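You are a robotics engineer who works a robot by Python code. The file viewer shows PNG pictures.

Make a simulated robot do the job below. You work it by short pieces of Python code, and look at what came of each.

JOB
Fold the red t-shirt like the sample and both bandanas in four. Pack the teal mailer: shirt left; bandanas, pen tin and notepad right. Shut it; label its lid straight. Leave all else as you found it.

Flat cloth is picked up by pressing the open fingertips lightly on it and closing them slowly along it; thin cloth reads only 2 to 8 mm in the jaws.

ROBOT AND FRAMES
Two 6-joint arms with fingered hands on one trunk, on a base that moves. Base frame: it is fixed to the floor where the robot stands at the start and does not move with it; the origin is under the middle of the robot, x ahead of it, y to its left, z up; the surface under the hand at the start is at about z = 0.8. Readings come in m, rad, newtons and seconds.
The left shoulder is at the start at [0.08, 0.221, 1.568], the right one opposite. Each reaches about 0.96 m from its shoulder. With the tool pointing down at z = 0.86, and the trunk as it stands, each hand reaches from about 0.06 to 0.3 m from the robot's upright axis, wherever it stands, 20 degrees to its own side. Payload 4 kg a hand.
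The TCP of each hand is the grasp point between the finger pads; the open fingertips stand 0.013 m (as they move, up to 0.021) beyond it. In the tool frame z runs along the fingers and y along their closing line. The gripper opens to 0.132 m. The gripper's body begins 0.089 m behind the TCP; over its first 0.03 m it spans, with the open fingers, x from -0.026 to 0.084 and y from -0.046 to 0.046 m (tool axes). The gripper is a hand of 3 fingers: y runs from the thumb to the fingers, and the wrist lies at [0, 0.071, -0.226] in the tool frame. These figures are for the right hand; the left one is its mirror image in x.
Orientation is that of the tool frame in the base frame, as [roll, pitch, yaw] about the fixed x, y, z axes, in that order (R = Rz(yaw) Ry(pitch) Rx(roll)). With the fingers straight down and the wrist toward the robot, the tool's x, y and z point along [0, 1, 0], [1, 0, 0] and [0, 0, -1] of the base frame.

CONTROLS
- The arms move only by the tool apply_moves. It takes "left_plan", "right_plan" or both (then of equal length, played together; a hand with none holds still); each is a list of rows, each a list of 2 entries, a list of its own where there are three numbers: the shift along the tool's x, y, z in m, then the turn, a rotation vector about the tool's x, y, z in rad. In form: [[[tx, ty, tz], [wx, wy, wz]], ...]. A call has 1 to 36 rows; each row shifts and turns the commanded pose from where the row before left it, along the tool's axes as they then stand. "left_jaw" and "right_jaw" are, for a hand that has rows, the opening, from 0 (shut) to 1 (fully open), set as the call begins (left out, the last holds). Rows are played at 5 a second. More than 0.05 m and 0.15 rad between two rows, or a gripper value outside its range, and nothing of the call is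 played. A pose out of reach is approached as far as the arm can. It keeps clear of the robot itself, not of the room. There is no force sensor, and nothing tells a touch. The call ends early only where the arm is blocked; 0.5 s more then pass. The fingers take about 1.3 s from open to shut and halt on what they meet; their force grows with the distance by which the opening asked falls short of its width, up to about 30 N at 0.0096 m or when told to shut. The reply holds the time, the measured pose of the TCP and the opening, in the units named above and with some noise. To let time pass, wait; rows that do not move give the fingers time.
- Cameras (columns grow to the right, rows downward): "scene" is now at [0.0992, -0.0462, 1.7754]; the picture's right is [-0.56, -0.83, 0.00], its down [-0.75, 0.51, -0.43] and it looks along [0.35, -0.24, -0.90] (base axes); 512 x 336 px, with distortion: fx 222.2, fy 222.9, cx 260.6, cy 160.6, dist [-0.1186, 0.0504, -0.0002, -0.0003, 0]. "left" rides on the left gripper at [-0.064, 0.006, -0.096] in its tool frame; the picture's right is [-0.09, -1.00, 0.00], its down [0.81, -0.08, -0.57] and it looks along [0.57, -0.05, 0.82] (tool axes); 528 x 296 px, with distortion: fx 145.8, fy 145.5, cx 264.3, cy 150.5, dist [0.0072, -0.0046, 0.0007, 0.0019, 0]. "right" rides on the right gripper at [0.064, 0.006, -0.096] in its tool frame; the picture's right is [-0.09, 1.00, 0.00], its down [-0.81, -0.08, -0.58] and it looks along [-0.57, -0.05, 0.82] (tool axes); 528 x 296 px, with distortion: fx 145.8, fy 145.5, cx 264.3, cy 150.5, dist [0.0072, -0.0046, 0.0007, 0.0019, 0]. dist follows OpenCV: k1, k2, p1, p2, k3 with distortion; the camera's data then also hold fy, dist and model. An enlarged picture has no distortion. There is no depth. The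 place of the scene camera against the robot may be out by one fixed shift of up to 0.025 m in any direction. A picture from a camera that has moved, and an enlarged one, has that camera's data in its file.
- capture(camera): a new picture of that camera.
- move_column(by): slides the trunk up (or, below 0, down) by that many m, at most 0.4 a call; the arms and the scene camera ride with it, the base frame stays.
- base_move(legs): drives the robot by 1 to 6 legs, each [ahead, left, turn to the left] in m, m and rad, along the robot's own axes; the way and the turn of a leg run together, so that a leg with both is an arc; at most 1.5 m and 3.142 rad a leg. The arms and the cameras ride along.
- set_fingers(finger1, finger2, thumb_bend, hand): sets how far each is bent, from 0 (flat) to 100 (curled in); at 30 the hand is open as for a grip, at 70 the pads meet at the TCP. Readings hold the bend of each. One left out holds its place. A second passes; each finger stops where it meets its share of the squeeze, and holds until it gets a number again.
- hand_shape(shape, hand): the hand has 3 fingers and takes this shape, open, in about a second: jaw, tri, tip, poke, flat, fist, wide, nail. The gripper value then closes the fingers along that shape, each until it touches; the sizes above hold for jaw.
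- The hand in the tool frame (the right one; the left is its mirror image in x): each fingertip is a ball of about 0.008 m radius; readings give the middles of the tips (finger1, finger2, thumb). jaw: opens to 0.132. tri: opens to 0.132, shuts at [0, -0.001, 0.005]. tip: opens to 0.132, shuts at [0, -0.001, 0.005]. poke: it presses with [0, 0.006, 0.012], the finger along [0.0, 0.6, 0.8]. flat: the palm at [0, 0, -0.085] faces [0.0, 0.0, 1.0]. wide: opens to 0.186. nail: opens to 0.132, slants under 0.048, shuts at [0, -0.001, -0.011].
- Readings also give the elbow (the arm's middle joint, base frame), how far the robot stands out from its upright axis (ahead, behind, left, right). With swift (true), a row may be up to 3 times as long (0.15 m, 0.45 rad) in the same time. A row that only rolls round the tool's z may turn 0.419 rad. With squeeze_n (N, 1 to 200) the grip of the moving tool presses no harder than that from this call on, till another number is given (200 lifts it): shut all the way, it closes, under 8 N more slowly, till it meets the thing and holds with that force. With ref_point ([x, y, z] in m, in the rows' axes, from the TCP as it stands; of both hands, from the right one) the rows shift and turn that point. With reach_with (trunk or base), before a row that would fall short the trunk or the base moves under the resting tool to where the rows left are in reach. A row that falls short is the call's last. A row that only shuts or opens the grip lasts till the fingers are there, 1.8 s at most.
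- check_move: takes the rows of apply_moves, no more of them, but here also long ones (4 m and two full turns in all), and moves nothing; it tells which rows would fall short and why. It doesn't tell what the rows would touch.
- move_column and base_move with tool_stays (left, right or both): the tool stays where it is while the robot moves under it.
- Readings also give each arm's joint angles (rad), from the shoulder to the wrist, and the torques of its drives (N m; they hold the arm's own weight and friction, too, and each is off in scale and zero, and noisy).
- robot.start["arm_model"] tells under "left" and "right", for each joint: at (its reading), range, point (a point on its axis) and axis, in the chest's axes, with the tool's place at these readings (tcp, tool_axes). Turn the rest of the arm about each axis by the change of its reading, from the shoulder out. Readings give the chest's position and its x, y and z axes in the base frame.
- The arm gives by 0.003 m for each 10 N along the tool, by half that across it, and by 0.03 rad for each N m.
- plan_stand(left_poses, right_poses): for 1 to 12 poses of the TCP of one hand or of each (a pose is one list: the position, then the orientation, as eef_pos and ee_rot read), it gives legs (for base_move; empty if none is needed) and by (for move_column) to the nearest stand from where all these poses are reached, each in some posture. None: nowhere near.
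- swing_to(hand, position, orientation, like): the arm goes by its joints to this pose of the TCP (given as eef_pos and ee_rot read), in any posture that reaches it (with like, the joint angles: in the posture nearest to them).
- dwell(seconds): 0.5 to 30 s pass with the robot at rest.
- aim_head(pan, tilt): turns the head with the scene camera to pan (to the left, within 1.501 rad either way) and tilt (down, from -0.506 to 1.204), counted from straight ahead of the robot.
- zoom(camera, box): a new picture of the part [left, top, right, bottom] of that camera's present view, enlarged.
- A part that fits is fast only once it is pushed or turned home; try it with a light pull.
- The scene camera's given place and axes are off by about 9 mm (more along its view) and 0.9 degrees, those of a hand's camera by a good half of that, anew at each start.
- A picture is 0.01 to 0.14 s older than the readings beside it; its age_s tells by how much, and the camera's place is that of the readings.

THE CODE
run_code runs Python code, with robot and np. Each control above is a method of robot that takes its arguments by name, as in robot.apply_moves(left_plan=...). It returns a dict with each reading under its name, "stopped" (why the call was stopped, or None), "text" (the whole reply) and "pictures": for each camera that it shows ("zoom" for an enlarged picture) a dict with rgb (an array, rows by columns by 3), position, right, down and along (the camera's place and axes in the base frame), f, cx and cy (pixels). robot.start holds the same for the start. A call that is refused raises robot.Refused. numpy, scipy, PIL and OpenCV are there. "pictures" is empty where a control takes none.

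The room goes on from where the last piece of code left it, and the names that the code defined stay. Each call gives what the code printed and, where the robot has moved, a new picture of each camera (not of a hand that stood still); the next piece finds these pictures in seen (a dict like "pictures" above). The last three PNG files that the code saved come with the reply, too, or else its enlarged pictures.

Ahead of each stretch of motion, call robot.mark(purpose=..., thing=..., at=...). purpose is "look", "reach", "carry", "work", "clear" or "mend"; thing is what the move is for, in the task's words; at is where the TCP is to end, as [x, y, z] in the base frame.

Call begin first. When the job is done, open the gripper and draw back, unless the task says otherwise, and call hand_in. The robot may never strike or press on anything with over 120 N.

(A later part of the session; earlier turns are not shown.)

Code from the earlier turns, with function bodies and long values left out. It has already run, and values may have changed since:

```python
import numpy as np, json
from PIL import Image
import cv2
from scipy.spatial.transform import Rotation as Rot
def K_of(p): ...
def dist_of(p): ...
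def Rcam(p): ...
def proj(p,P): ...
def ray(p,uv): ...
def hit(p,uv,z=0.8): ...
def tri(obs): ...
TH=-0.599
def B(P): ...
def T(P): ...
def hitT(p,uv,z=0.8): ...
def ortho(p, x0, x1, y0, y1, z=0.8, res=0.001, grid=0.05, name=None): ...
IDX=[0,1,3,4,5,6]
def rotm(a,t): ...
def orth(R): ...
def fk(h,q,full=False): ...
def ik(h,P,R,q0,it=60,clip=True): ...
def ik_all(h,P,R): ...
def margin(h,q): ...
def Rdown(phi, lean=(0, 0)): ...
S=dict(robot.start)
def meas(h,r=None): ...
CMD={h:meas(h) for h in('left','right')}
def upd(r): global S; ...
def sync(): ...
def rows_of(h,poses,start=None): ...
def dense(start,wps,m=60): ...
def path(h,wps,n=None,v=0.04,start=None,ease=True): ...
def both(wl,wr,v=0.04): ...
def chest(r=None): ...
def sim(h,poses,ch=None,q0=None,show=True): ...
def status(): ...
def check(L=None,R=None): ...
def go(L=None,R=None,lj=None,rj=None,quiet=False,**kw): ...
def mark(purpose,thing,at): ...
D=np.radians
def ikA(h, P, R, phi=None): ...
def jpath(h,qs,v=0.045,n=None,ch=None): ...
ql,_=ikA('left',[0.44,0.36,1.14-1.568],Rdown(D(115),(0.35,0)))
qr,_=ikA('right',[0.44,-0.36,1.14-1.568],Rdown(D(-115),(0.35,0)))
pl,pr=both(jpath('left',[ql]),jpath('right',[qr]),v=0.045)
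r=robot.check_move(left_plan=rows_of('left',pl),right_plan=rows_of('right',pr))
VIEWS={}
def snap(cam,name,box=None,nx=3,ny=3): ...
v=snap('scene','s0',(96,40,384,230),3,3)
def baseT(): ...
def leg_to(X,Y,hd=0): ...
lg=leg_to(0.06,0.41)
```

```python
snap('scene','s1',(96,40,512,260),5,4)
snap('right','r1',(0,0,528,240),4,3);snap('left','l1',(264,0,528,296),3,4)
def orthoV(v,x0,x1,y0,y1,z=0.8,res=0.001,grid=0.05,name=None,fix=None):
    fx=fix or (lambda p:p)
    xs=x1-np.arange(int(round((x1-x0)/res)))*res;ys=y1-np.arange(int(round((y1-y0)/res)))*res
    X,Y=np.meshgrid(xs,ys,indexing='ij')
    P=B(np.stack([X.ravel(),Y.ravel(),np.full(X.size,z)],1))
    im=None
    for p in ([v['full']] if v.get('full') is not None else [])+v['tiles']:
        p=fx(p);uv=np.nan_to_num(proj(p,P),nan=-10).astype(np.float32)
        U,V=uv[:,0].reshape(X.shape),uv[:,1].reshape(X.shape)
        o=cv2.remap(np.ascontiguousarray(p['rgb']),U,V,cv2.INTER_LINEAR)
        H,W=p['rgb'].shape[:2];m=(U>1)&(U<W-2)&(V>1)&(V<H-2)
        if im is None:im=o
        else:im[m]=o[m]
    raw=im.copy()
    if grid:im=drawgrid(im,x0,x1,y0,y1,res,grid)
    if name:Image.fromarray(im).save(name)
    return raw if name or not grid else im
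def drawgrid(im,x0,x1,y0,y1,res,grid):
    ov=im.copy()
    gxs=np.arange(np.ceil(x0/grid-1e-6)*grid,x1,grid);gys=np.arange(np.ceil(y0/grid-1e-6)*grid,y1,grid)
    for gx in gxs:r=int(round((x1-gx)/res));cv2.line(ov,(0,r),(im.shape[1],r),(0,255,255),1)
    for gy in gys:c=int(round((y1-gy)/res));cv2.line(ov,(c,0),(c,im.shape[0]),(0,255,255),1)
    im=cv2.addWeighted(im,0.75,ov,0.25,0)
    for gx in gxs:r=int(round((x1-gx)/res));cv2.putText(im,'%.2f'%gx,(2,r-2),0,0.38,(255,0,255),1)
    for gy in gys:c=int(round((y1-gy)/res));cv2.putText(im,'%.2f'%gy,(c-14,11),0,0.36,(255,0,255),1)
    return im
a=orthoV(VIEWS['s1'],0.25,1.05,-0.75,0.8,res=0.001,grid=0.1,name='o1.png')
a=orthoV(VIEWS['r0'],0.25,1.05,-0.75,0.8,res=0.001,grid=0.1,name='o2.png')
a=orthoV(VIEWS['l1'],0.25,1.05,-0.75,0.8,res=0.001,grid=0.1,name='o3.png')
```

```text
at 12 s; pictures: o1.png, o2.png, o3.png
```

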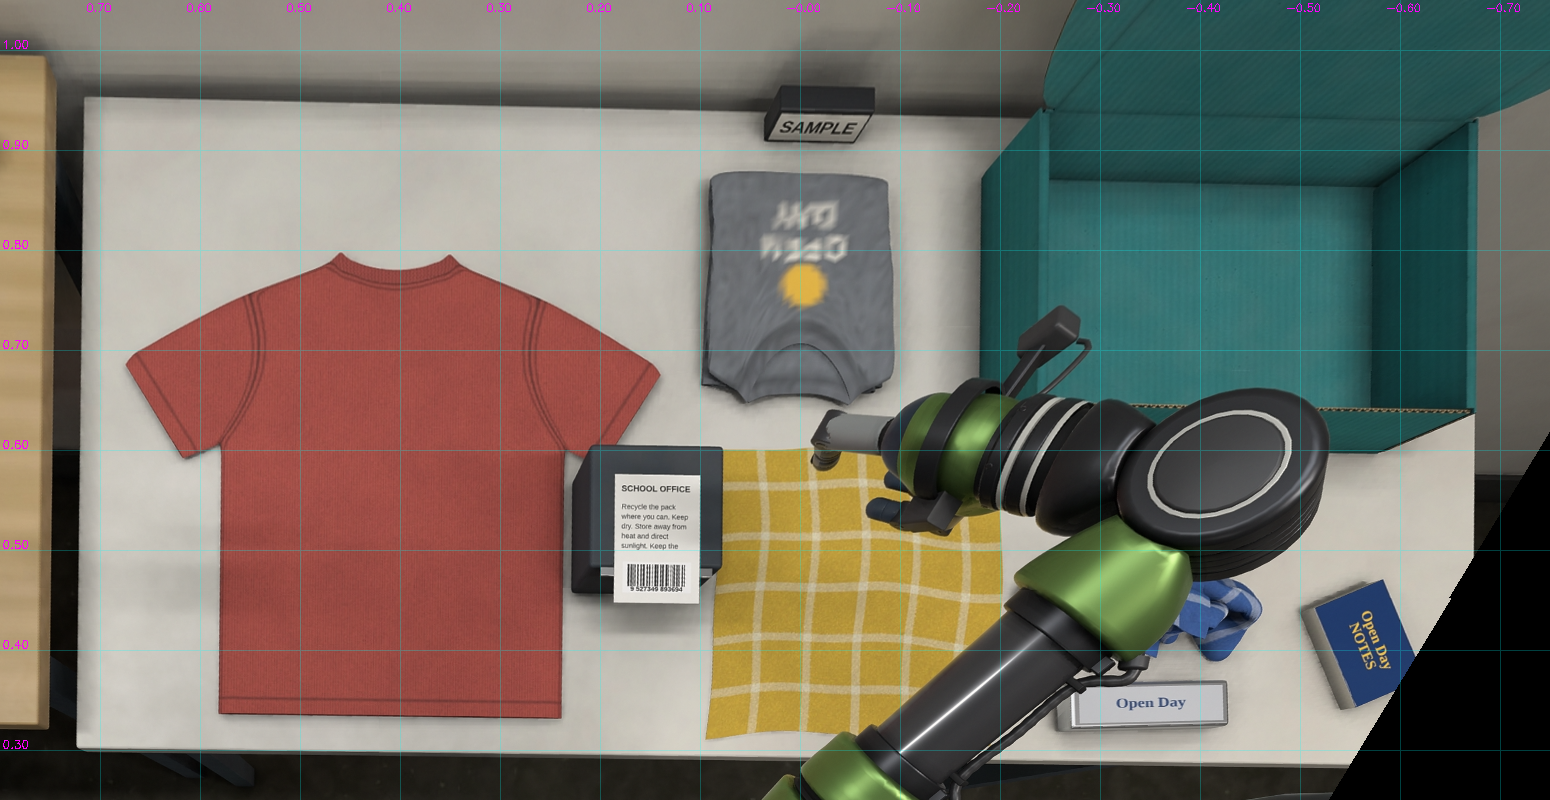

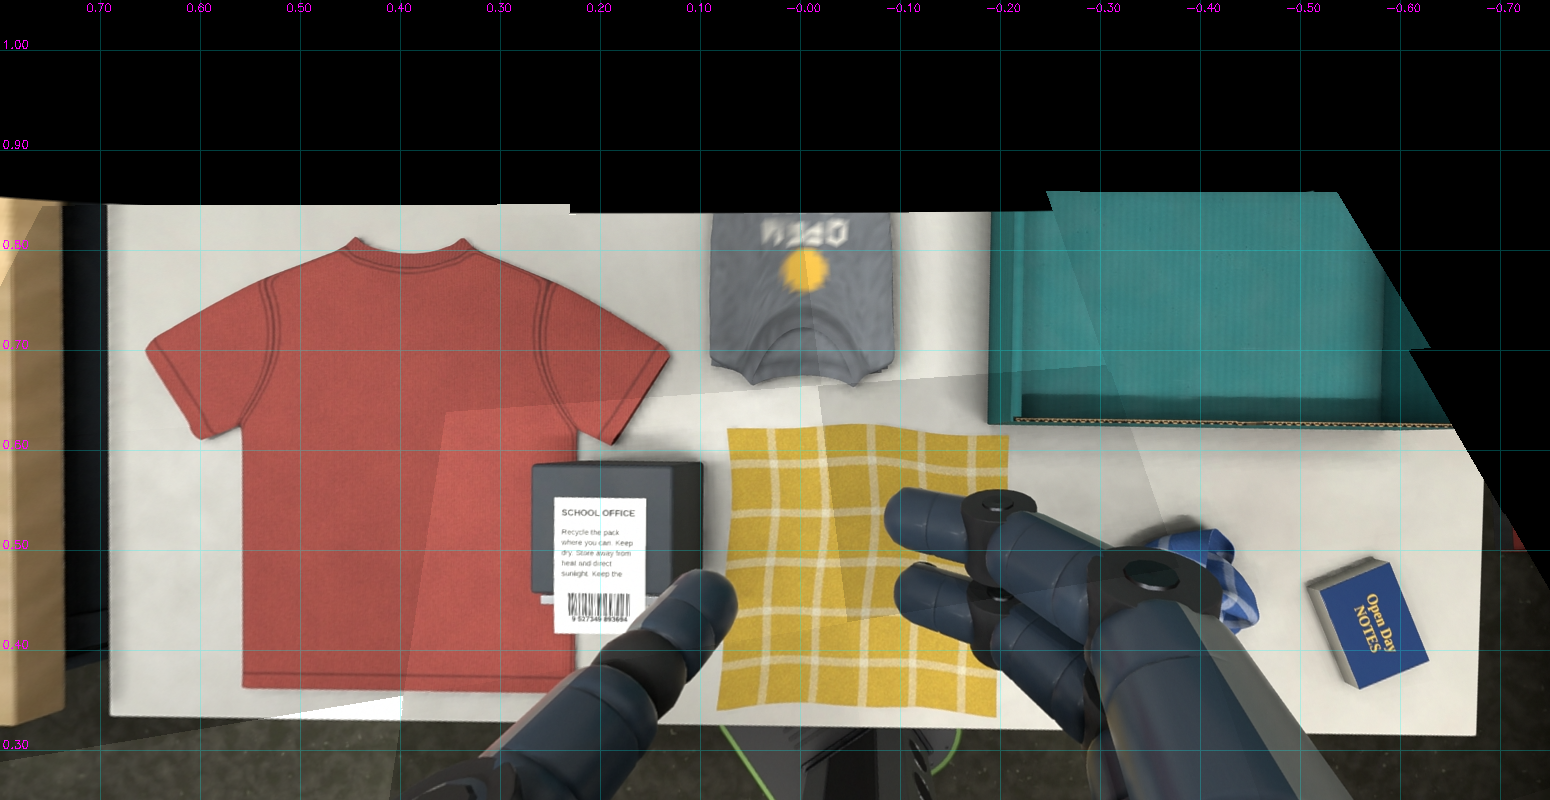

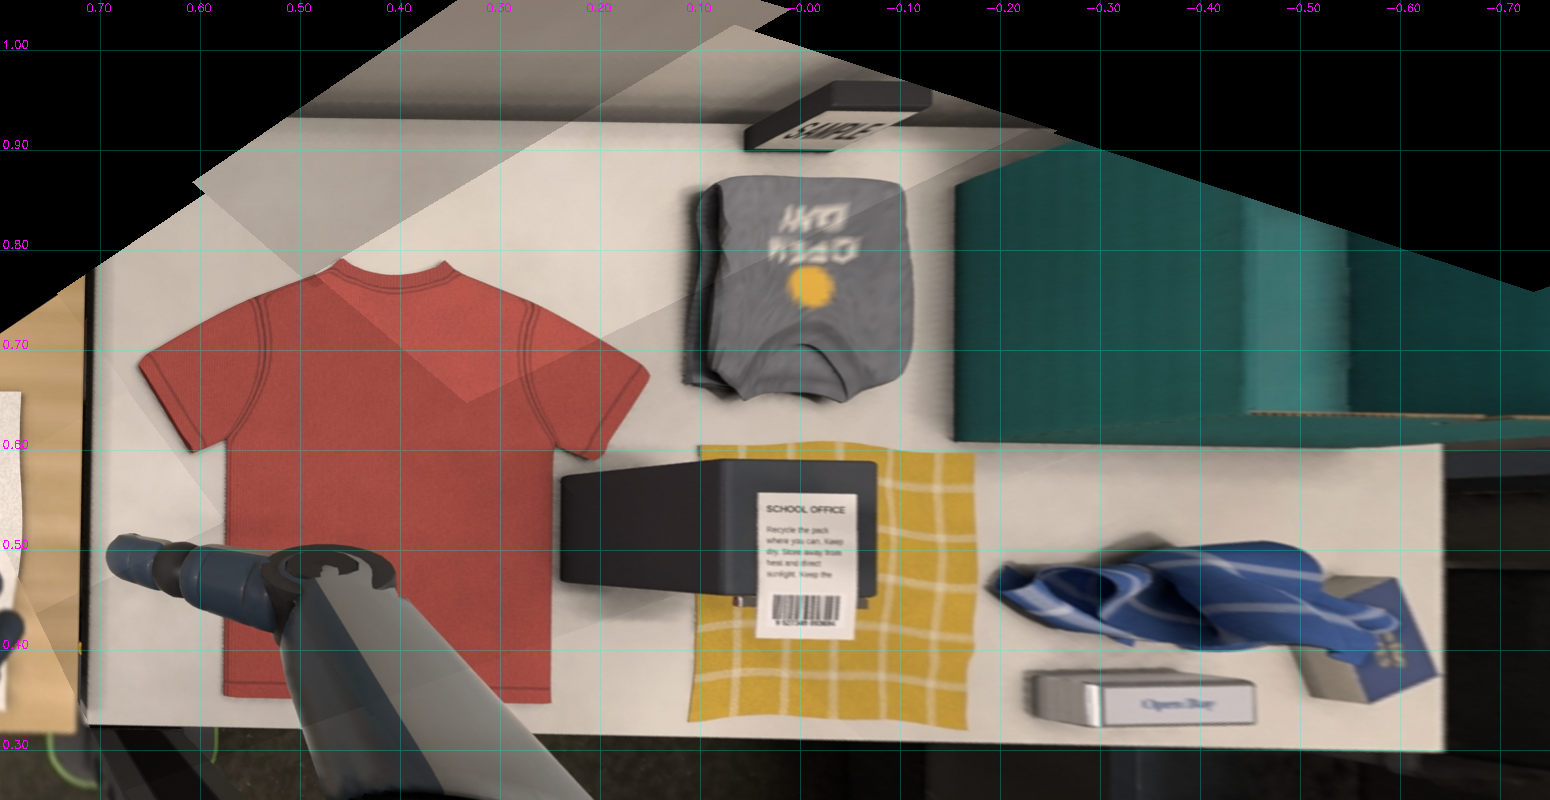

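```python
a=orthoV(VIEWS['s0'],0.25,1.05,-0.75,0.8,res=0.001,grid=0.1,name='o1.png')
a=orthoV(VIEWS['r1'],0.25,1.05,-0.75,0.8,res=0.001,grid=0.1,name='o2.png')
a=orthoV(VIEWS['l0'],0.25,1.05,-0.75,0.8,res=0.001,grid=0.1,name='o3.png')
```

```text
at 12 s; pictures: o1.png, o2.png, o3.png
```

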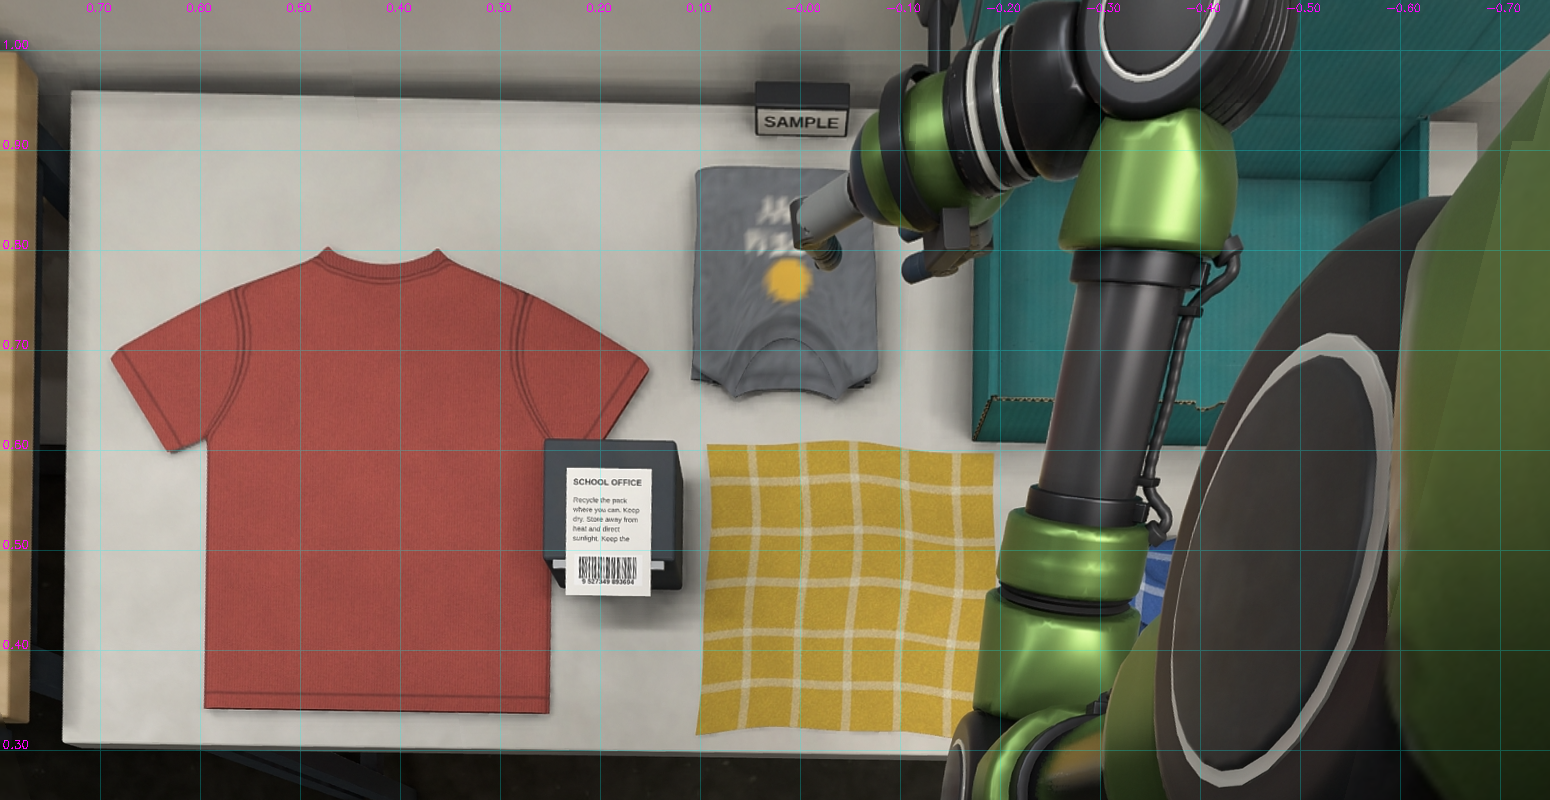

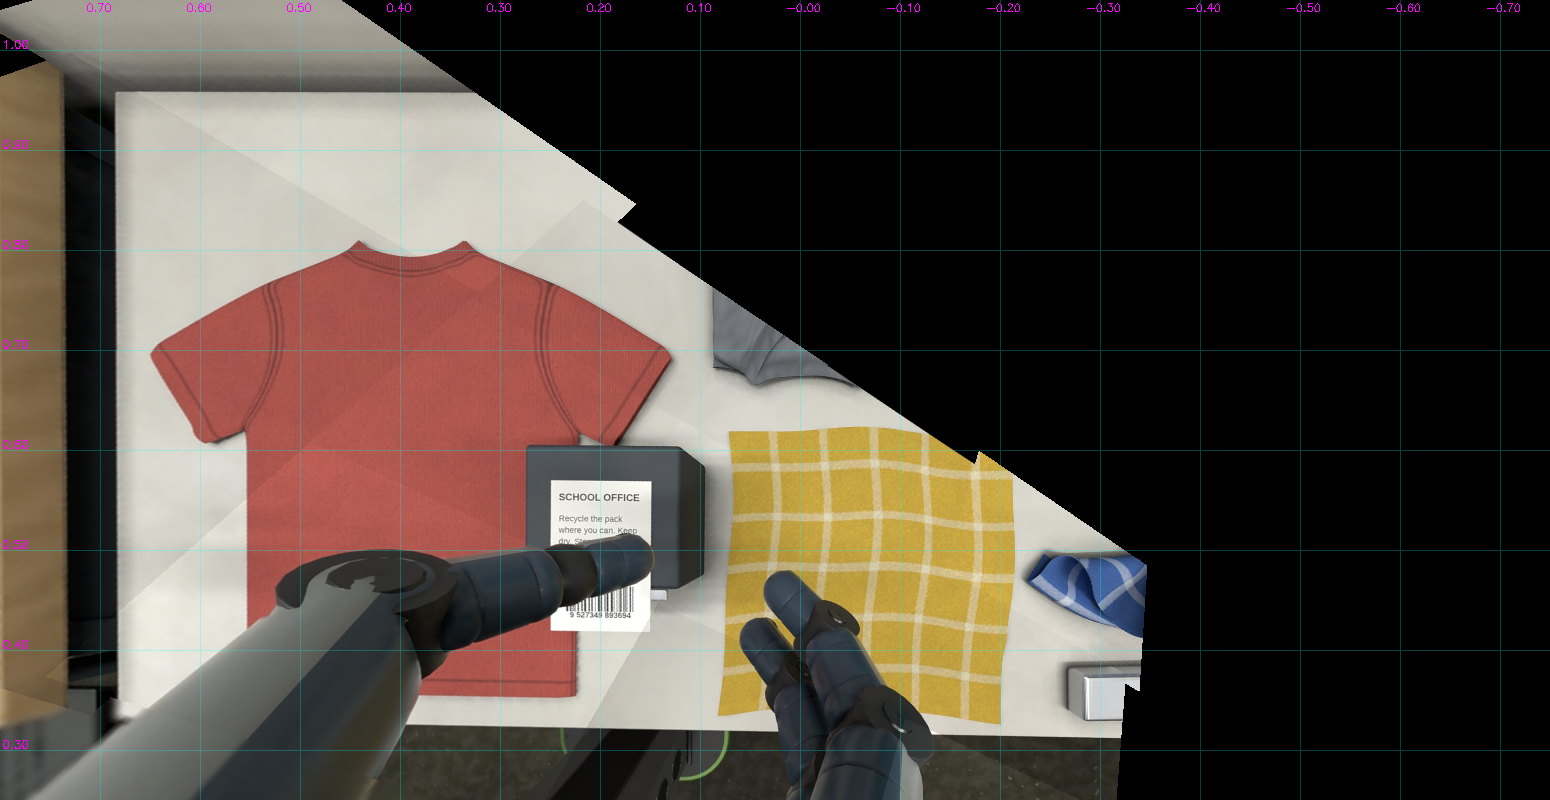

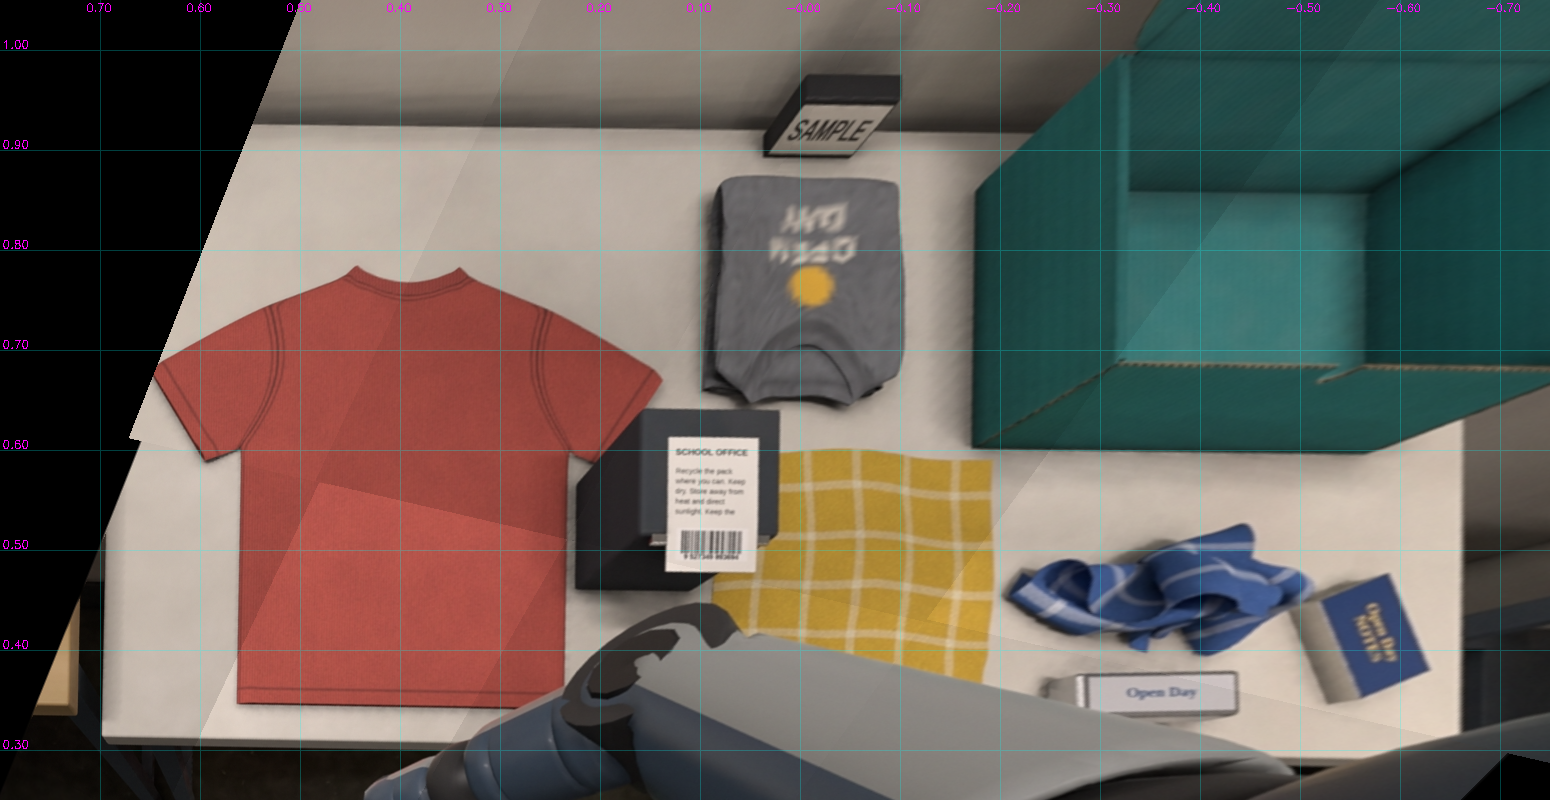

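```python
from scipy.optimize import least_squares
OB={
's1':dict(hemL=(219,713),hemR=(561,718),neckL=(341,253),neckR=(450,255),tipL=(126,365),tipR=(660,374),pitL=(221,446),tabFL=(77,746),tabBL=(85,97),lTL=(615,474),lTR=(700,476),lBL=(614,602),lBR=(699,604),yNL=(706,739),sun=(803,285),boxBL=(982,178),c11=(763,482),c32=(872,536),c15=(754,693),nTR=(1383,580),nTL=(1314,609),nBL=(1355,707)),
'r0':dict(hemL=(242,687),neckL=(356,237),neckR=(463,238),tipL=(146,350),tipR=(669,354),pitL=(242,427),tabFL=(110,715),tabFR=(1476,736),lTL=(554,497),lTR=(646,499),lBL=(554,633),yNL=(717,710),yFL=(727,429),yFR=(1008,435),yNR=(996,717),sun=(804,270),c11=(772,463),c32=(876,513),c15=(765,665),nTR=(1389,562),nTL=(1319,589),nBL=(1359,689),nBR=(1429,660)),
'l1':dict(hemL=(223,696),hemR=(551,703),neckL=(341,259),neckR=(445,261),tipL=(138,366),tipR=(650,375),pitL=(226,440),tabFL=(87,724),tabFR=(1444,752),lTL=(757,492),lTR=(858,494),lBL=(755,638),lBR=(855,640),yNL=(688,721),yFL=(697,446),yFR=(974,453),yNR=(967,730),sun=(811,286),boxBL=(955,185),boxFL=(954,441),c15=(736,677)),
's0':dict(hemL=(204,708),hemR=(549,713),neckL=(328,247),neckR=(438,249),tipL=(111,359),tipR=(649,370),pitL=(207,439),tabFL=(62,741),tabBL=(72,90),lTL=(566,468),lTR=(651,469),lBL=(566,595),lBR=(651,596),yNL=(696,735),yFL=(707,445),yFR=(993,454),sun=(788,280),c11=(753,479),c32=(857,531),c15=(745,688),boxFL=(973,440)),
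'r1':dict(hemR=(576,696),neckL=(359,241),neckR=(465,241),tipL=(151,354),tipR=(672,358),pitL=(247,429),tabBL=(116,92),lTL=(551,480),lTR=(651,482),lBL=(551,630),lBR=(650,632),yNL=(718,715),yFL=(729,432),yNR=(1000,724),c11=(775,466),c32=(879,516)),
'l0':dict(hemL=(237,703),neckL=(356,266),neckR=(460,268),tipL=(153,373),tipR=(663,380),pitL=(241,449),tabFL=(102,736),lTL=(668,437),lTR=(759,438),lBL=(665,571),lBR=(756,572),yFR=(991,461),sun=(812,286),boxBL=(976,191),boxFL=(972,447),nTR=(1390,574),nTL=(1321,600),nBL=(1361,698),nBR=(1430,670))}
obs=[]  # (view, cam, pic, heading, name, dir in cam frame, sigma rad)
def addobs(vn,cam,p,hd,name,Pt,sig):
    d=Rcam(p)@(B(Pt)-np.array(p['position']));n=np.linalg.norm(d)
    obs.append((vn,cam,p,hd,name,d/n,sig))
for vn,o in OB.items():
    v=VIEWS[vn]
    for k,(c,r_) in o.items():addobs(vn,v['cam'],v['tiles'][0],v['S']['robot x, y, heading'][2],k,[1.05-r_*.001,0.8-c*.001,0.8],0.0012 if v['cam']=='scene' else 0.002)
for k,(c,r_) in dict(hemL=(362,609),hemR=(633,615),neckL=(461,246),tabBL=(261,123),tabFL=(248,634),yNL=(749,630),lBL=(679,566)).items():
    addobs('ls','left',robot.start['pictures']['left'],0,k,[1.1-r_*.0012,1.0-c*.0012,0.8],0.004)
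for k,(c,r_) in dict(yFR=(335,404),nBL=(635,620),nBR=(692,595),tabFR=(726,653)).items():
    addobs('rs','right',robot.start['pictures']['right'],0,k,[1.1-r_*.0012,0.2-c*.0012,0.8],0.004)
KNOWN={}
CAL={c:np.zeros(6) for c in('scene','left','right')};SH=np.zeros(3)
def campose(cam,p,hd,cal,sh):
    R=Rcam(p);pos=np.array(p['position'])+R.T@cal[:3]
    if cam=='scene':pos=pos+rotm([0,0,1],hd)@sh
    return pos,Rot.from_rotvec(cal[3:]).as_matrix()@R
PLANE=dict(tabFL=0,tabBL=0,tabFR=0,boxBL=0.001,boxFL=0.001,hemL=.003,hemR=.003,neckL=.003,neckR=.003,tipL=.003,tipR=.003,pitL=.003,yNL=.002,yFL=.002,yFR=.002,yNR=.002,c11=.002,c32=.002,c15=.002)
def BA(ztprior=None):
    global SH,PTS,ZT
    names=sorted({o[4] for o in obs if o[4] not in KNOWN});vns=sorted({o[0] for o in obs})
    X0=[]
    for n in names:
        A=np.eye(3)*1e-6;b=np.zeros(3)
        for o in obs:
            if o[4]==n:
                d=Rcam(o[2]).T@o[5];M=np.eye(3)-np.outer(d,d);A+=M;b+=M@np.array(o[2]['position'])
        X0.append(np.linalg.solve(A,b))
    ci={'scene':0,'left':6,'right':12};nv=len(vns);o0=22+6*nv
    x0=np.r_[np.zeros(21),0.8,np.zeros(6*nv),np.ravel(X0)]
    pics={o[0]:o for o in obs}
    def res(x):
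        r=[];cp={}
        for i,vn in enumerate(vns):
            o=pics[vn];e=x[22+6*i:28+6*i]
            cp[vn]=campose(o[1],o[2],o[3],x[ci[o[1]]:ci[o[1]]+6]+e,x[18:21])
            r+=list(e[:3]/0.0012)+list(e[3:]/0.002)
        for vn,cam,p,hd,n,d,sg in obs:
            X=KNOWN[n] if n in KNOWN else x[o0+3*names.index(n):o0+3*names.index(n)+3]
            pos,R=cp[vn];v=R@(X-pos);r+=list((v/np.linalg.norm(v)-d)/sg)
        r+=list(x[0:3]/0.006)+list(x[3:6]/0.01)+list(x[6:9]/0.0035)+list(x[9:12]/0.006)+list(x[12:15]/0.0035)+list(x[15:18]/0.006)+list(x[18:21]/0.012)
        for n,dz in PLANE.items():
            if n in names:r.append((x[o0+3*names.index(n)+2]-x[21]-dz)/0.0015)
        if ztprior:r.append((x[21]-ztprior)/0.001)
        return np.array(r)
    s=least_squares(res,x0,loss='soft_l1');x=s.x
    sd=np.sqrt(np.diag(np.linalg.inv(s.jac.T@s.jac)))
    for c in CAL:CAL[c]=x[ci[c]:ci[c]+6];print(c,np.round(CAL[c]*1000,1),'sd',np.round(sd[ci[c]:ci[c]+6]*1000,1))
    SH=x[18:21];ZT=x[21];print('shift',SH*1000,'zt %.4f +- %.4f'%(ZT,sd[21]),'rms',np.sqrt(np.mean(s.fun**2)))
    PTS={n:T(x[o0+3*i:o0+3*i+3]) for i,n in enumerate(names)}
    return s
s=BA()
for n,P in PTS.items():print(n,np.round(P,4).tolist())
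```

```text
scene [  4.3 -11.7  19.4  -2.1 -11.3   6.9] sd [ 4.2  8.8 14.8  3.3  3.   2.6]
left [ 9.1  2.1 -5.8 -6.2 -2.1  6.2] sd [2.1 2.5 3.4 2.3 2.2 2.5]
right [-3.  -2.7  2.9  9.6  1.4  1.2] sd [1.2 2.1 3.4 3.3 2.1 2.5]
shift [  4.241   0.497 -11.801] zt 0.7958 +- 0.0043 rms 0.4061850876053655
boxBL [0.8885, -0.1873, 0.797]
boxFL [0.6254, -0.1848, 0.797]
c11 [0.5844, 0.0307, 0.7985]
c15 [0.3805, 0.0387, 0.7972]
c32 [0.5346, -0.0728, 0.7988]
hemL [0.3583, 0.5629, 0.7986]
hemR [0.3542, 0.2293, 0.7987]
lBL [0.4441, 0.1984, 0.8716]
lBR [0.443, 0.1223, 0.8722]
lTL [0.5583, 0.1978, 0.8721]
lTR [0.5569, 0.1214, 0.8727]
nBL [0.3655, -0.544, 0.8104]
nBR [0.3938, -0.6115, 0.8104]
nTL [0.4621, -0.5059, 0.8085]
nTR [0.4893, -0.5723, 0.8099]
neckL [0.8071, 0.4444, 0.7987]
neckR [0.8062, 0.338, 0.7988]
pitL [0.6198, 0.5609, 0.798]
sun [0.771, -0.0024, 0.8115]
tabBL [0.9592, 0.6939, 0.7958]
tabFL [0.3261, 0.7014, 0.7955]
tabFR [0.3103, -0.679, 0.7961]
tipL [0.6951, 0.6525, 0.7997]
tipR [0.6907, 0.1325, 0.7995]
yFL [0.618, 0.0762, 0.7976]
yFR [0.6123, -0.2046, 0.7973]
yNL [0.335, 0.0867, 0.7971]
yNR [0.3289, -0.194, 0.798]
at 12 s; pictures: none, as the robot has not moved
```

```python
def fixer(cam,hd=None):
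    hd=S['robot x, y, heading'][2] if hd is None else hd
    def f(p):
        pos,R=campose(cam,p,hd,CAL[cam],SH);q=dict(p);q.update(position=pos,right=R[0],down=R[1],along=R[2]);return q
    return f
def tips(h,r=None):
    r=r or S;P,R=meas(h,r);return P+np.array(r[h+'_fingertips'])@R.T
def zoomat(cam,Pt,half):
    c=robot.capture(camera=cam)['pictures'][cam];u,v=proj(fixer(cam)(c),B(Pt))[0]
    H,W=c['rgb'].shape[:2];hh=half*H/W
    l=int(np.clip(u-half,0,W-2*half));t=int(np.clip(v-hh,0,H-2*hh))
    return robot.zoom(camera=cam,box=[l,t,int(l+2*half),int(t+2*hh)])['pictures']['zoom']
def drawtips(z,cam,hs=('left','right')):
    p=fixer(cam)(z);im=np.ascontiguousarray(z['rgb']).copy()
    for h in hs:
        for t in tips(h):
            u,v=proj(p,B(t))[0]
            if np.isfinite(u):
                rr=0.008*p['f']/np.dot(B(t)-p['position'],p['along']);cv2.circle(im,(int(u*16),int(v*16)),int(rr*16),(255,0,0),1,cv2.LINE_AA,4)
    return im
ZZ={}
ims=[]
for h in('left','right'):
    ZZ['s'+h]=zoomat('scene',meas(h)[0],25);ims.append(drawtips(ZZ['s'+h],'scene'))
Image.fromarray(np.hstack([i[:320] for i in ims])).save('o1.png')
ims=[]
for h in('left','right'):
    ZZ[h]=zoomat(h,meas(h)[0],70);ims.append(drawtips(ZZ[h],h,(h,)))
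Image.fromarray(np.hstack([i[:290] for i in ims])).save('o2.png')
print(S['left_fingertips'],S['right_fingertips'],S['left_bend'])
```

```text
[[-0.0117, 0.0279, 0.0065], [0.0115, 0.0278, 0.0055], [-0.0005, -0.0279, 0.0044]] [[0.0117, 0.0269, 0.0052], [-0.0122, 0.0272, 0.0055], [0.0001, -0.0288, 0.0044]] [58.0, 58.0, 58.0]
at 12 s; pictures: o1.png, o2.png
```

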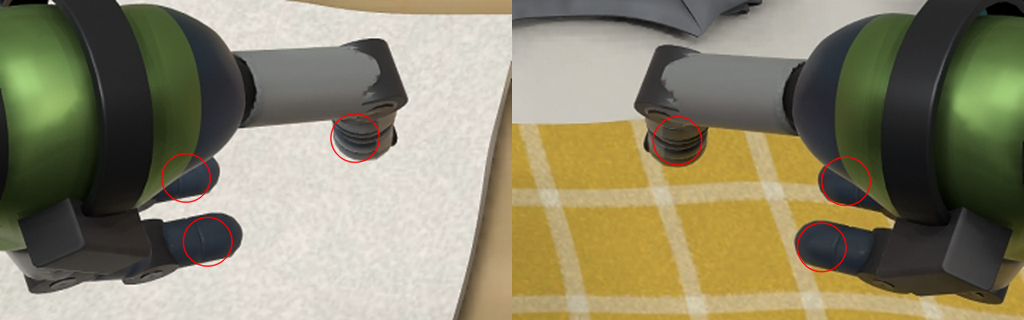

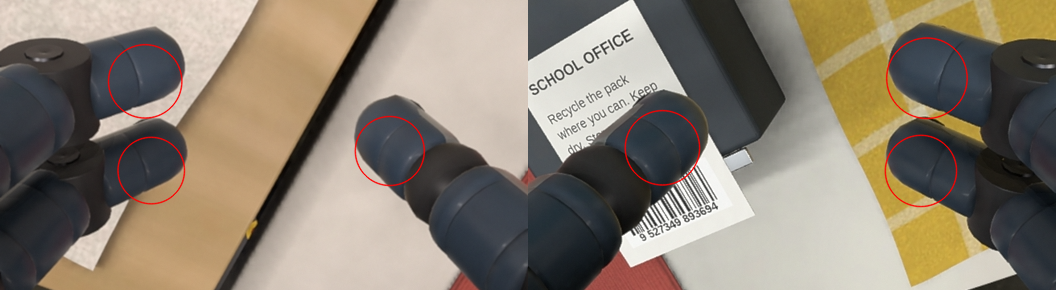

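```python
a=orthoV(VIEWS['s1'],0.3,0.95,-0.15,0.7,z=ZT+0.003,res=0.0008,grid=0.05,name='o1.png',fix=fixer('scene'))
a=orthoV(VIEWS['s0'],0.62,0.92,-0.13,0.13,z=ZT+0.012,res=0.0004,grid=0.02,name='o2.png',fix=fixer('scene',0))
def u(az):return np.array([np.cos(D(az)),np.sin(D(az)),0])
Z=lambda z:np.array([0,0,z])
zc=0.812
gL=np.array([0.660,0.630,0])+0.033*u(-58);gR=np.array([0.358,0.563,0])+0.036*u(-45)
print(gL,gR)
wl=[(gL+Z(0.90)+[-0.03,0.03,0],Rdown(D(120),(0.1,0))),(gL+Z(0.85),Rdown(D(122))),(gL+Z(0.826),Rdown(D(122)))]
wr=[([0.43,0.28,0.96],Rdown(D(-85),(0.15,0))),(gR+Z(0.88)+[0,-0.04,0],Rdown(D(-52))),(gR+Z(0.85),Rdown(D(-45))),(gR+Z(0.826),Rdown(D(-45)))]
pl,pr=both(wl,wr,v=0.045)
ql=sim('left',pl);qr=sim('right',pr)
el=path('left',[([0.685,0.48,0.90],Rdown(D(92))),([0.685,0.378,0.82],Rdown(D(62)))],n=12,start=pl[-1])
er=path('right',[([0.39,0.485,0.86],Rdown(D(-90))),([0.39,0.44,0.82],Rdown(D(-135)))],n=12,start=pr[-1])
sim('left',el,q0=ql[-1]);sim('right',er,q0=qr[-1])
check(pl+el,pr+er)
```

```text
[0.677 0.602 0.   ] [0.383 0.538 0.   ]
left n 14 err 0.0000 margin 0.15 q_end [ 0.059  0.35   1.221  0.633 -1.26   1.968]
right n 14 err 0.0000 margin 0.10 q_end [-0.782  0.107  1.552  0.702 -1.639  1.625]
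left n 12 err 0.0027 margin 0.13 q_end [-0.318  0.933  0.166  0.712 -1.315  1.136]
right n 12 err 0.0382 margin 0.00 q_end [-0.771 -0.252  1.905  0.014 -0.955  3.002]
right hand would fall short: row 26 (row 26: joint 6 at its end (1 is at the shoulder); short by 0.006 m and 0.07 rad; no clear posture reaches the last pose from here; it does with the base 0.1 m ahead and 0.0 to the left; it does with the tool turned by [-0.14, -0.209, 0.0] rad about the base axes; with reach_with the robot looks for a place from which the rows are in reach)
left fingertips at the last pose, as now bent (base frame): [[0.811, -0.073, 0.813], [0.8, -0.051, 0.813], [0.756, -0.088, 0.815]]
right fingertips at the last pose, as now bent (base frame): [[0.547, 0.127, 0.814], [0.543, 0.15, 0.814], [0.6, 0.149, 0.815]]
at 12 s; pictures: scene, o1.png, o2.png
```

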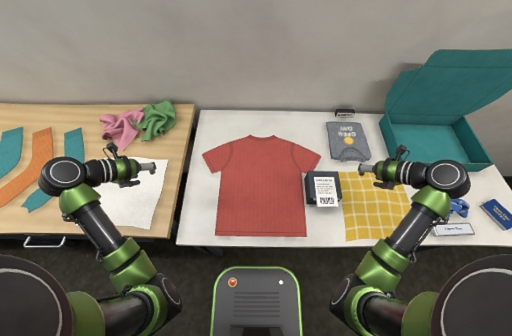

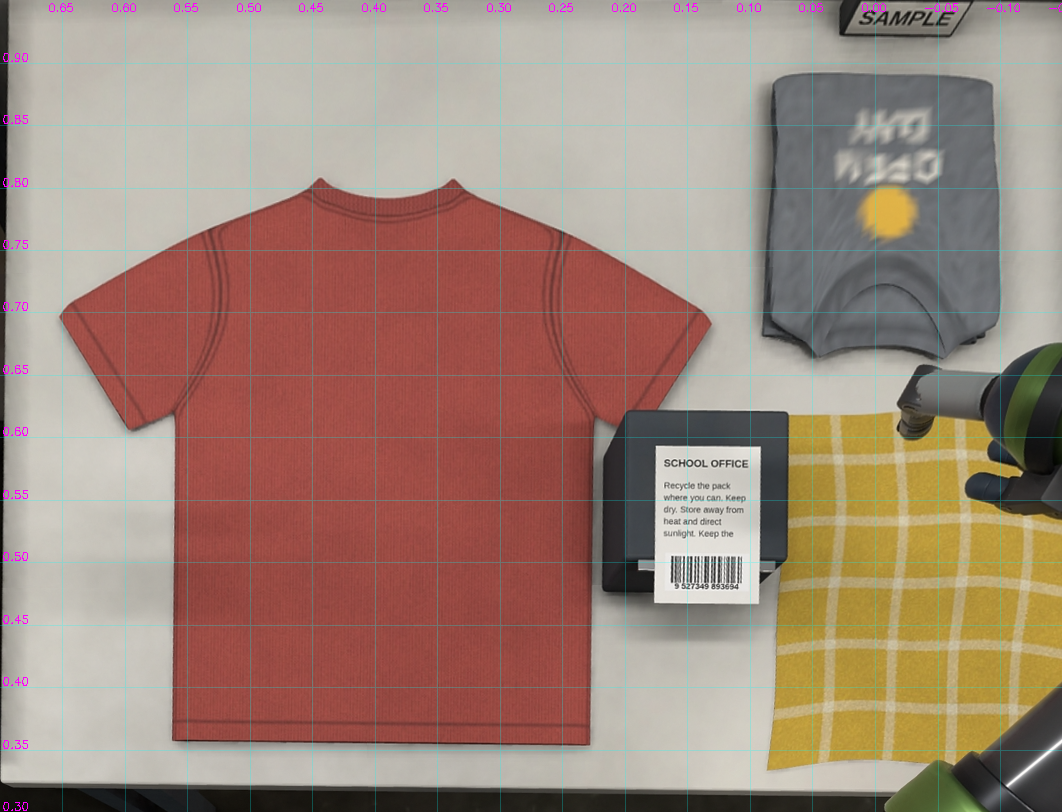

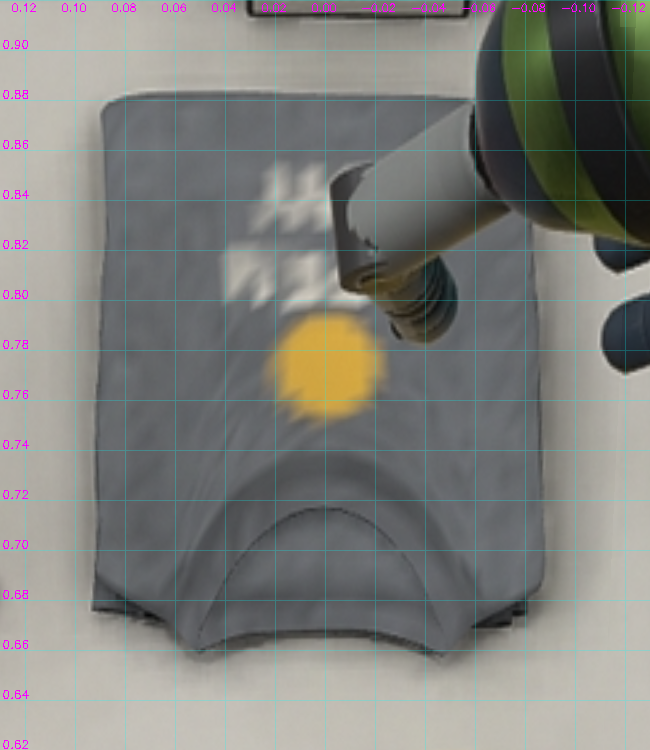

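```python
gL=np.array([0.669,0.636,0])+0.032*u(-58);gR=np.array([0.358,0.563,0])+0.031*u(-45)
wl=[(gL+Z(0.90)+[-0.03,0.03,0],Rdown(D(120),(0.1,0))),(gL+Z(0.85),Rdown(D(122))),(gL+Z(0.826),Rdown(D(122)))]
wr=[([0.43,0.28,0.96],Rdown(D(-85),(0.15,0))),(gR+Z(0.88)+[0,-0.04,0],Rdown(D(-52))),(gR+Z(0.85),Rdown(D(-45))),(gR+Z(0.826),Rdown(D(-45)))]
pl,pr=both(wl,wr,v=0.045)
mark('reach','red t-shirt',pl[-1][0])
go(pl,pr,lj=0.034/0.132,rj=0.028/0.132)
ims=[]
for h in('left','right'):
    z=zoomat(h,meas(h)[0]-Z(0.02),90);ims.append(drawtips(z,h,(h,)))
Image.fromarray(np.hstack([i[:290] for i in ims])).save('o1.png')
print(S['left_joint torques'],S['right_joint torques'])
```

```text
left P [0.688, 0.6083, 0.8257] dP(mm) [ 2.  -0.5 -0.3] dR [ 0.004 -0.001  0.004] w 0.0346 q [ 0.068  0.37   1.197  0.635 -1.255  1.958]
right P [0.3813, 0.5424, 0.8244] dP(mm) [ 1.3  1.3 -1.6] dR [-0.005  0.003  0.003] w 0.0279 q [-0.803  0.103  1.555  0.698 -1.63   1.641]
t 15.9 stopped None chest [0.059 0.411 1.427]
[0.57, 22.75, -0.35, 5.46, 0.37, 0.33, -0.1] [-0.24, 11.15, -1.19, 7.84, 0.3, 0.07, 0.0]
at 16 s; pictures: scene, right, left, o1.png
```

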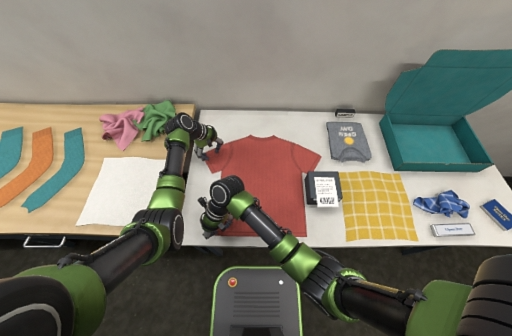

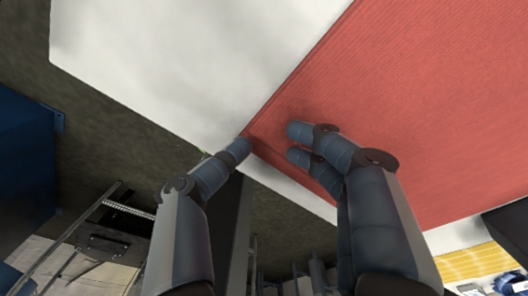

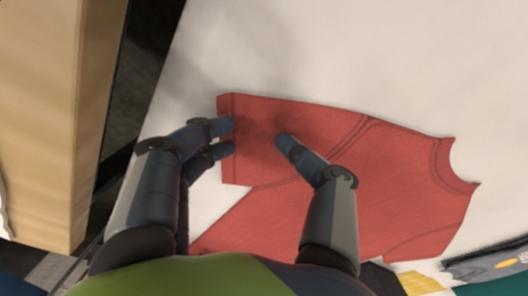

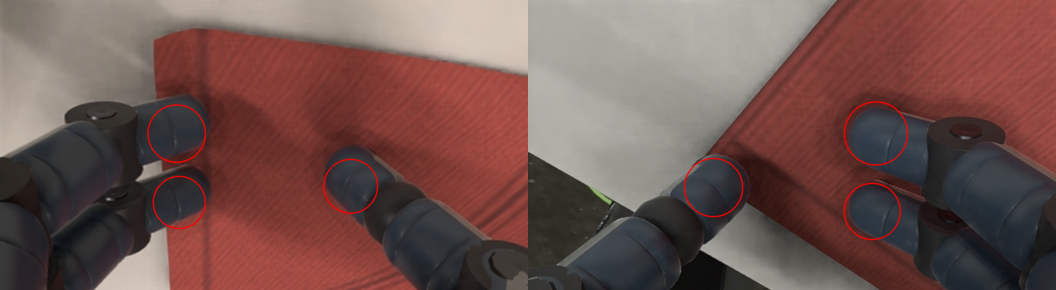

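```python
snap('scene','s2',(320,40,512,260),3,4)
snap('right','r2',(0,0,400,240),3,3);snap('left','l2',(160,60,528,296),3,3)
a=orthoV(VIEWS['s2'],0.28,1.1,-0.75,0.15,z=ZT,res=0.001,grid=0.05,name='o1.png',fix=fixer('scene'))
a=orthoV(VIEWS['l2'],0.55,0.85,0.3,0.72,z=0.8,res=0.0005,grid=0.05,name='o2.png')
a=orthoV(VIEWS['r2'],0.28,0.5,0.4,0.75,z=0.8,res=0.0005,grid=0.05,name='o3.png')
```

```text
at 16 s; pictures: o1.png, o2.png, o3.png
```

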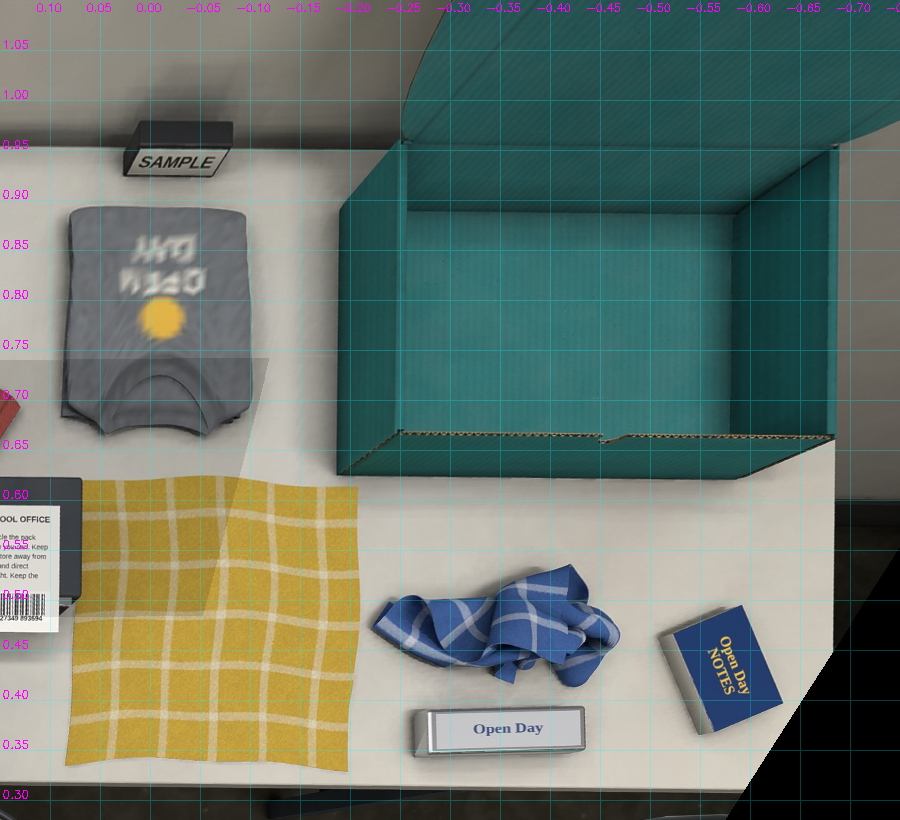

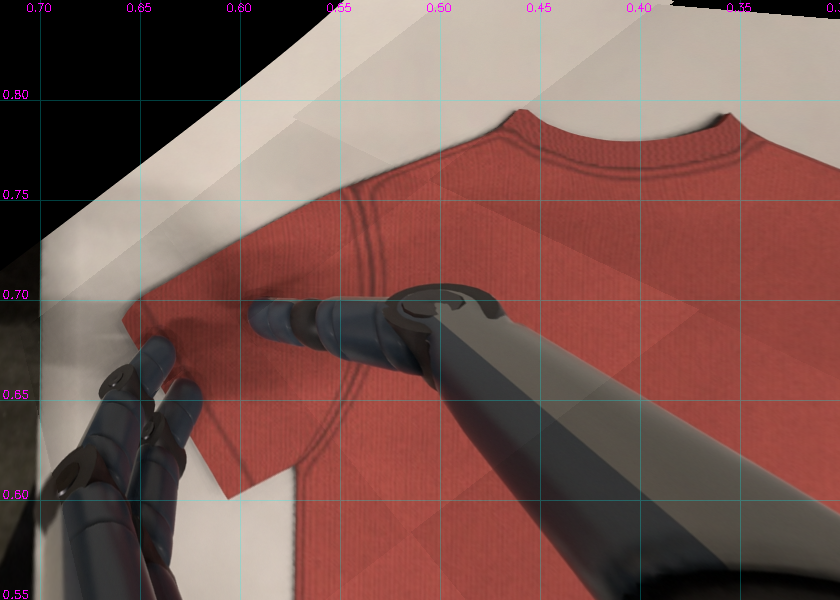

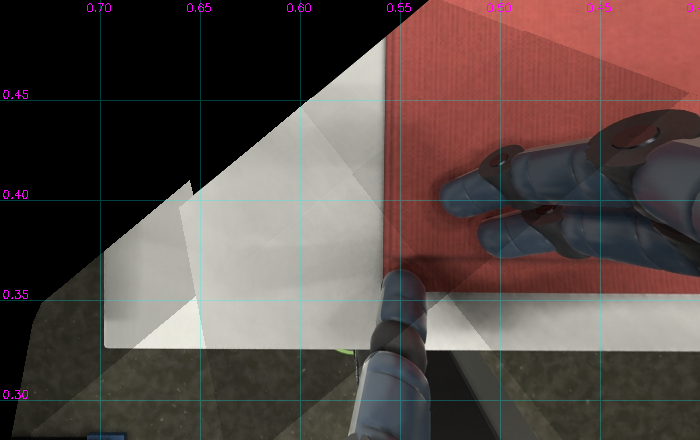

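```python
v=VIEWS['l2']
for k,(c,r_) in dict(neckL=(522,109),neckR=(729,113),tipL=(122,320),pitL=(295,466)).items():addobs('l2','left',v['tiles'][0],0,k,[0.85-r_*.0005,0.72-c*.0005,0.8],0.004)
v=VIEWS['r2']
for k,(c,r_) in dict(tabFL=(104,348),hemL=(383,290)).items():addobs('r2','right',v['tiles'][0],0,k,[0.5-r_*.0005,0.75-c*.0005,0.8],0.004)
s=BA()
for n in('hemL','tipL','neckL','pitL','tabFL'):print(n,np.round(PTS[n],4).tolist())
print(tips('left'),tips('right'))
```

```text
scene [  4.4 -12.   18.1  -2.  -10.1   8.4] sd [ 4.2  8.7 14.5  3.2  2.8  2.3]
left [ 9.6  4.1 -6.7 -6.7 -2.6  8.1] sd [1.4 2.  2.7 2.2 2.1 2.2]
right [-2.7 -2.8  1.5 10.6  1.3  3. ] sd [1.  1.8 2.4 3.1 2.  2.3]
shift [  4.088  -0.711 -11.704] zt 0.7980 +- 0.0029 rms 0.4072488244669853
hemL [0.357, 0.562, 0.8012]
tipL [0.6939, 0.6522, 0.8017]
neckL [0.8059, 0.4445, 0.8009]
pitL [0.6183, 0.5607, 0.8004]
tabFL [0.325, 0.7004, 0.7976]
[[0.684 0.635 0.82 ]
 [0.665 0.623 0.821]
 [0.702 0.586 0.822]] [[0.405 0.536 0.82 ]
 [0.387 0.519 0.821]
 [0.365 0.558 0.82 ]]
at 16 s; pictures: none, as the robot has not moved
```

```python
def torq():print('tq L',np.array(S['left_joint torques'])[IDX],'R',np.array(S['right_joint torques'])[IDX])
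def shift(h,d,n=1,R=None):
    P,R0=CMD[h];return path(h,[(P+np.array(d),R0 if R is None else R)],n=n,ease=False)
torq()
mark('reach','red t-shirt',gL+Z(0.812))
go(shift('left',[-0.001,0,-0.014],2),shift('right',[-0.001,-0.002,-0.013],2))
torq();print(tips('left'),tips('right'))
def handpics(name='o1.png',half=90,dz=0.01,hs=('left','right'),circ=False):
    ims=[]
    for h in hs:
        z=zoomat(h,meas(h)[0]-Z(dz),half);ims.append((drawtips(z,h,(h,)) if circ else z['rgb'])[:290,:520])
    Image.fromarray(np.hstack(ims)).save(name)
handpics()
```

```text
tq L [ 0.57 22.75  5.46  0.37  0.33 -0.1 ] R [-0.24 11.15  7.84  0.3   0.07  0.  ]
left P [0.688, 0.6085, 0.8161] dP(mm) [ 3.1 -0.4  4.1] dR [ 0.004 -0.003  0.004] w 0.0347 q [ 0.068  0.375  1.157  0.644 -1.227  1.934]
right P [0.3807, 0.5404, 0.8148] dP(mm) [1.8 1.3 1.8] dR [-0.     0.004  0.004] w 0.0285 q [-0.796  0.103  1.527  0.7   -1.609  1.616]
t 16.9 stopped None chest [0.059 0.412 1.428]
tq L [ 1.03 18.61  3.96  0.07  0.29 -0.13] R [ 0.08  6.85  5.52 -0.33 -0.23  0.  ]
[[0.684 0.636 0.811]
 [0.665 0.624 0.812]
 [0.702 0.586 0.812]] [[0.404 0.534 0.81 ]
 [0.387 0.517 0.811]
 [0.365 0.556 0.811]]
at 17 s; pictures: scene, right, left, o1.png
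```

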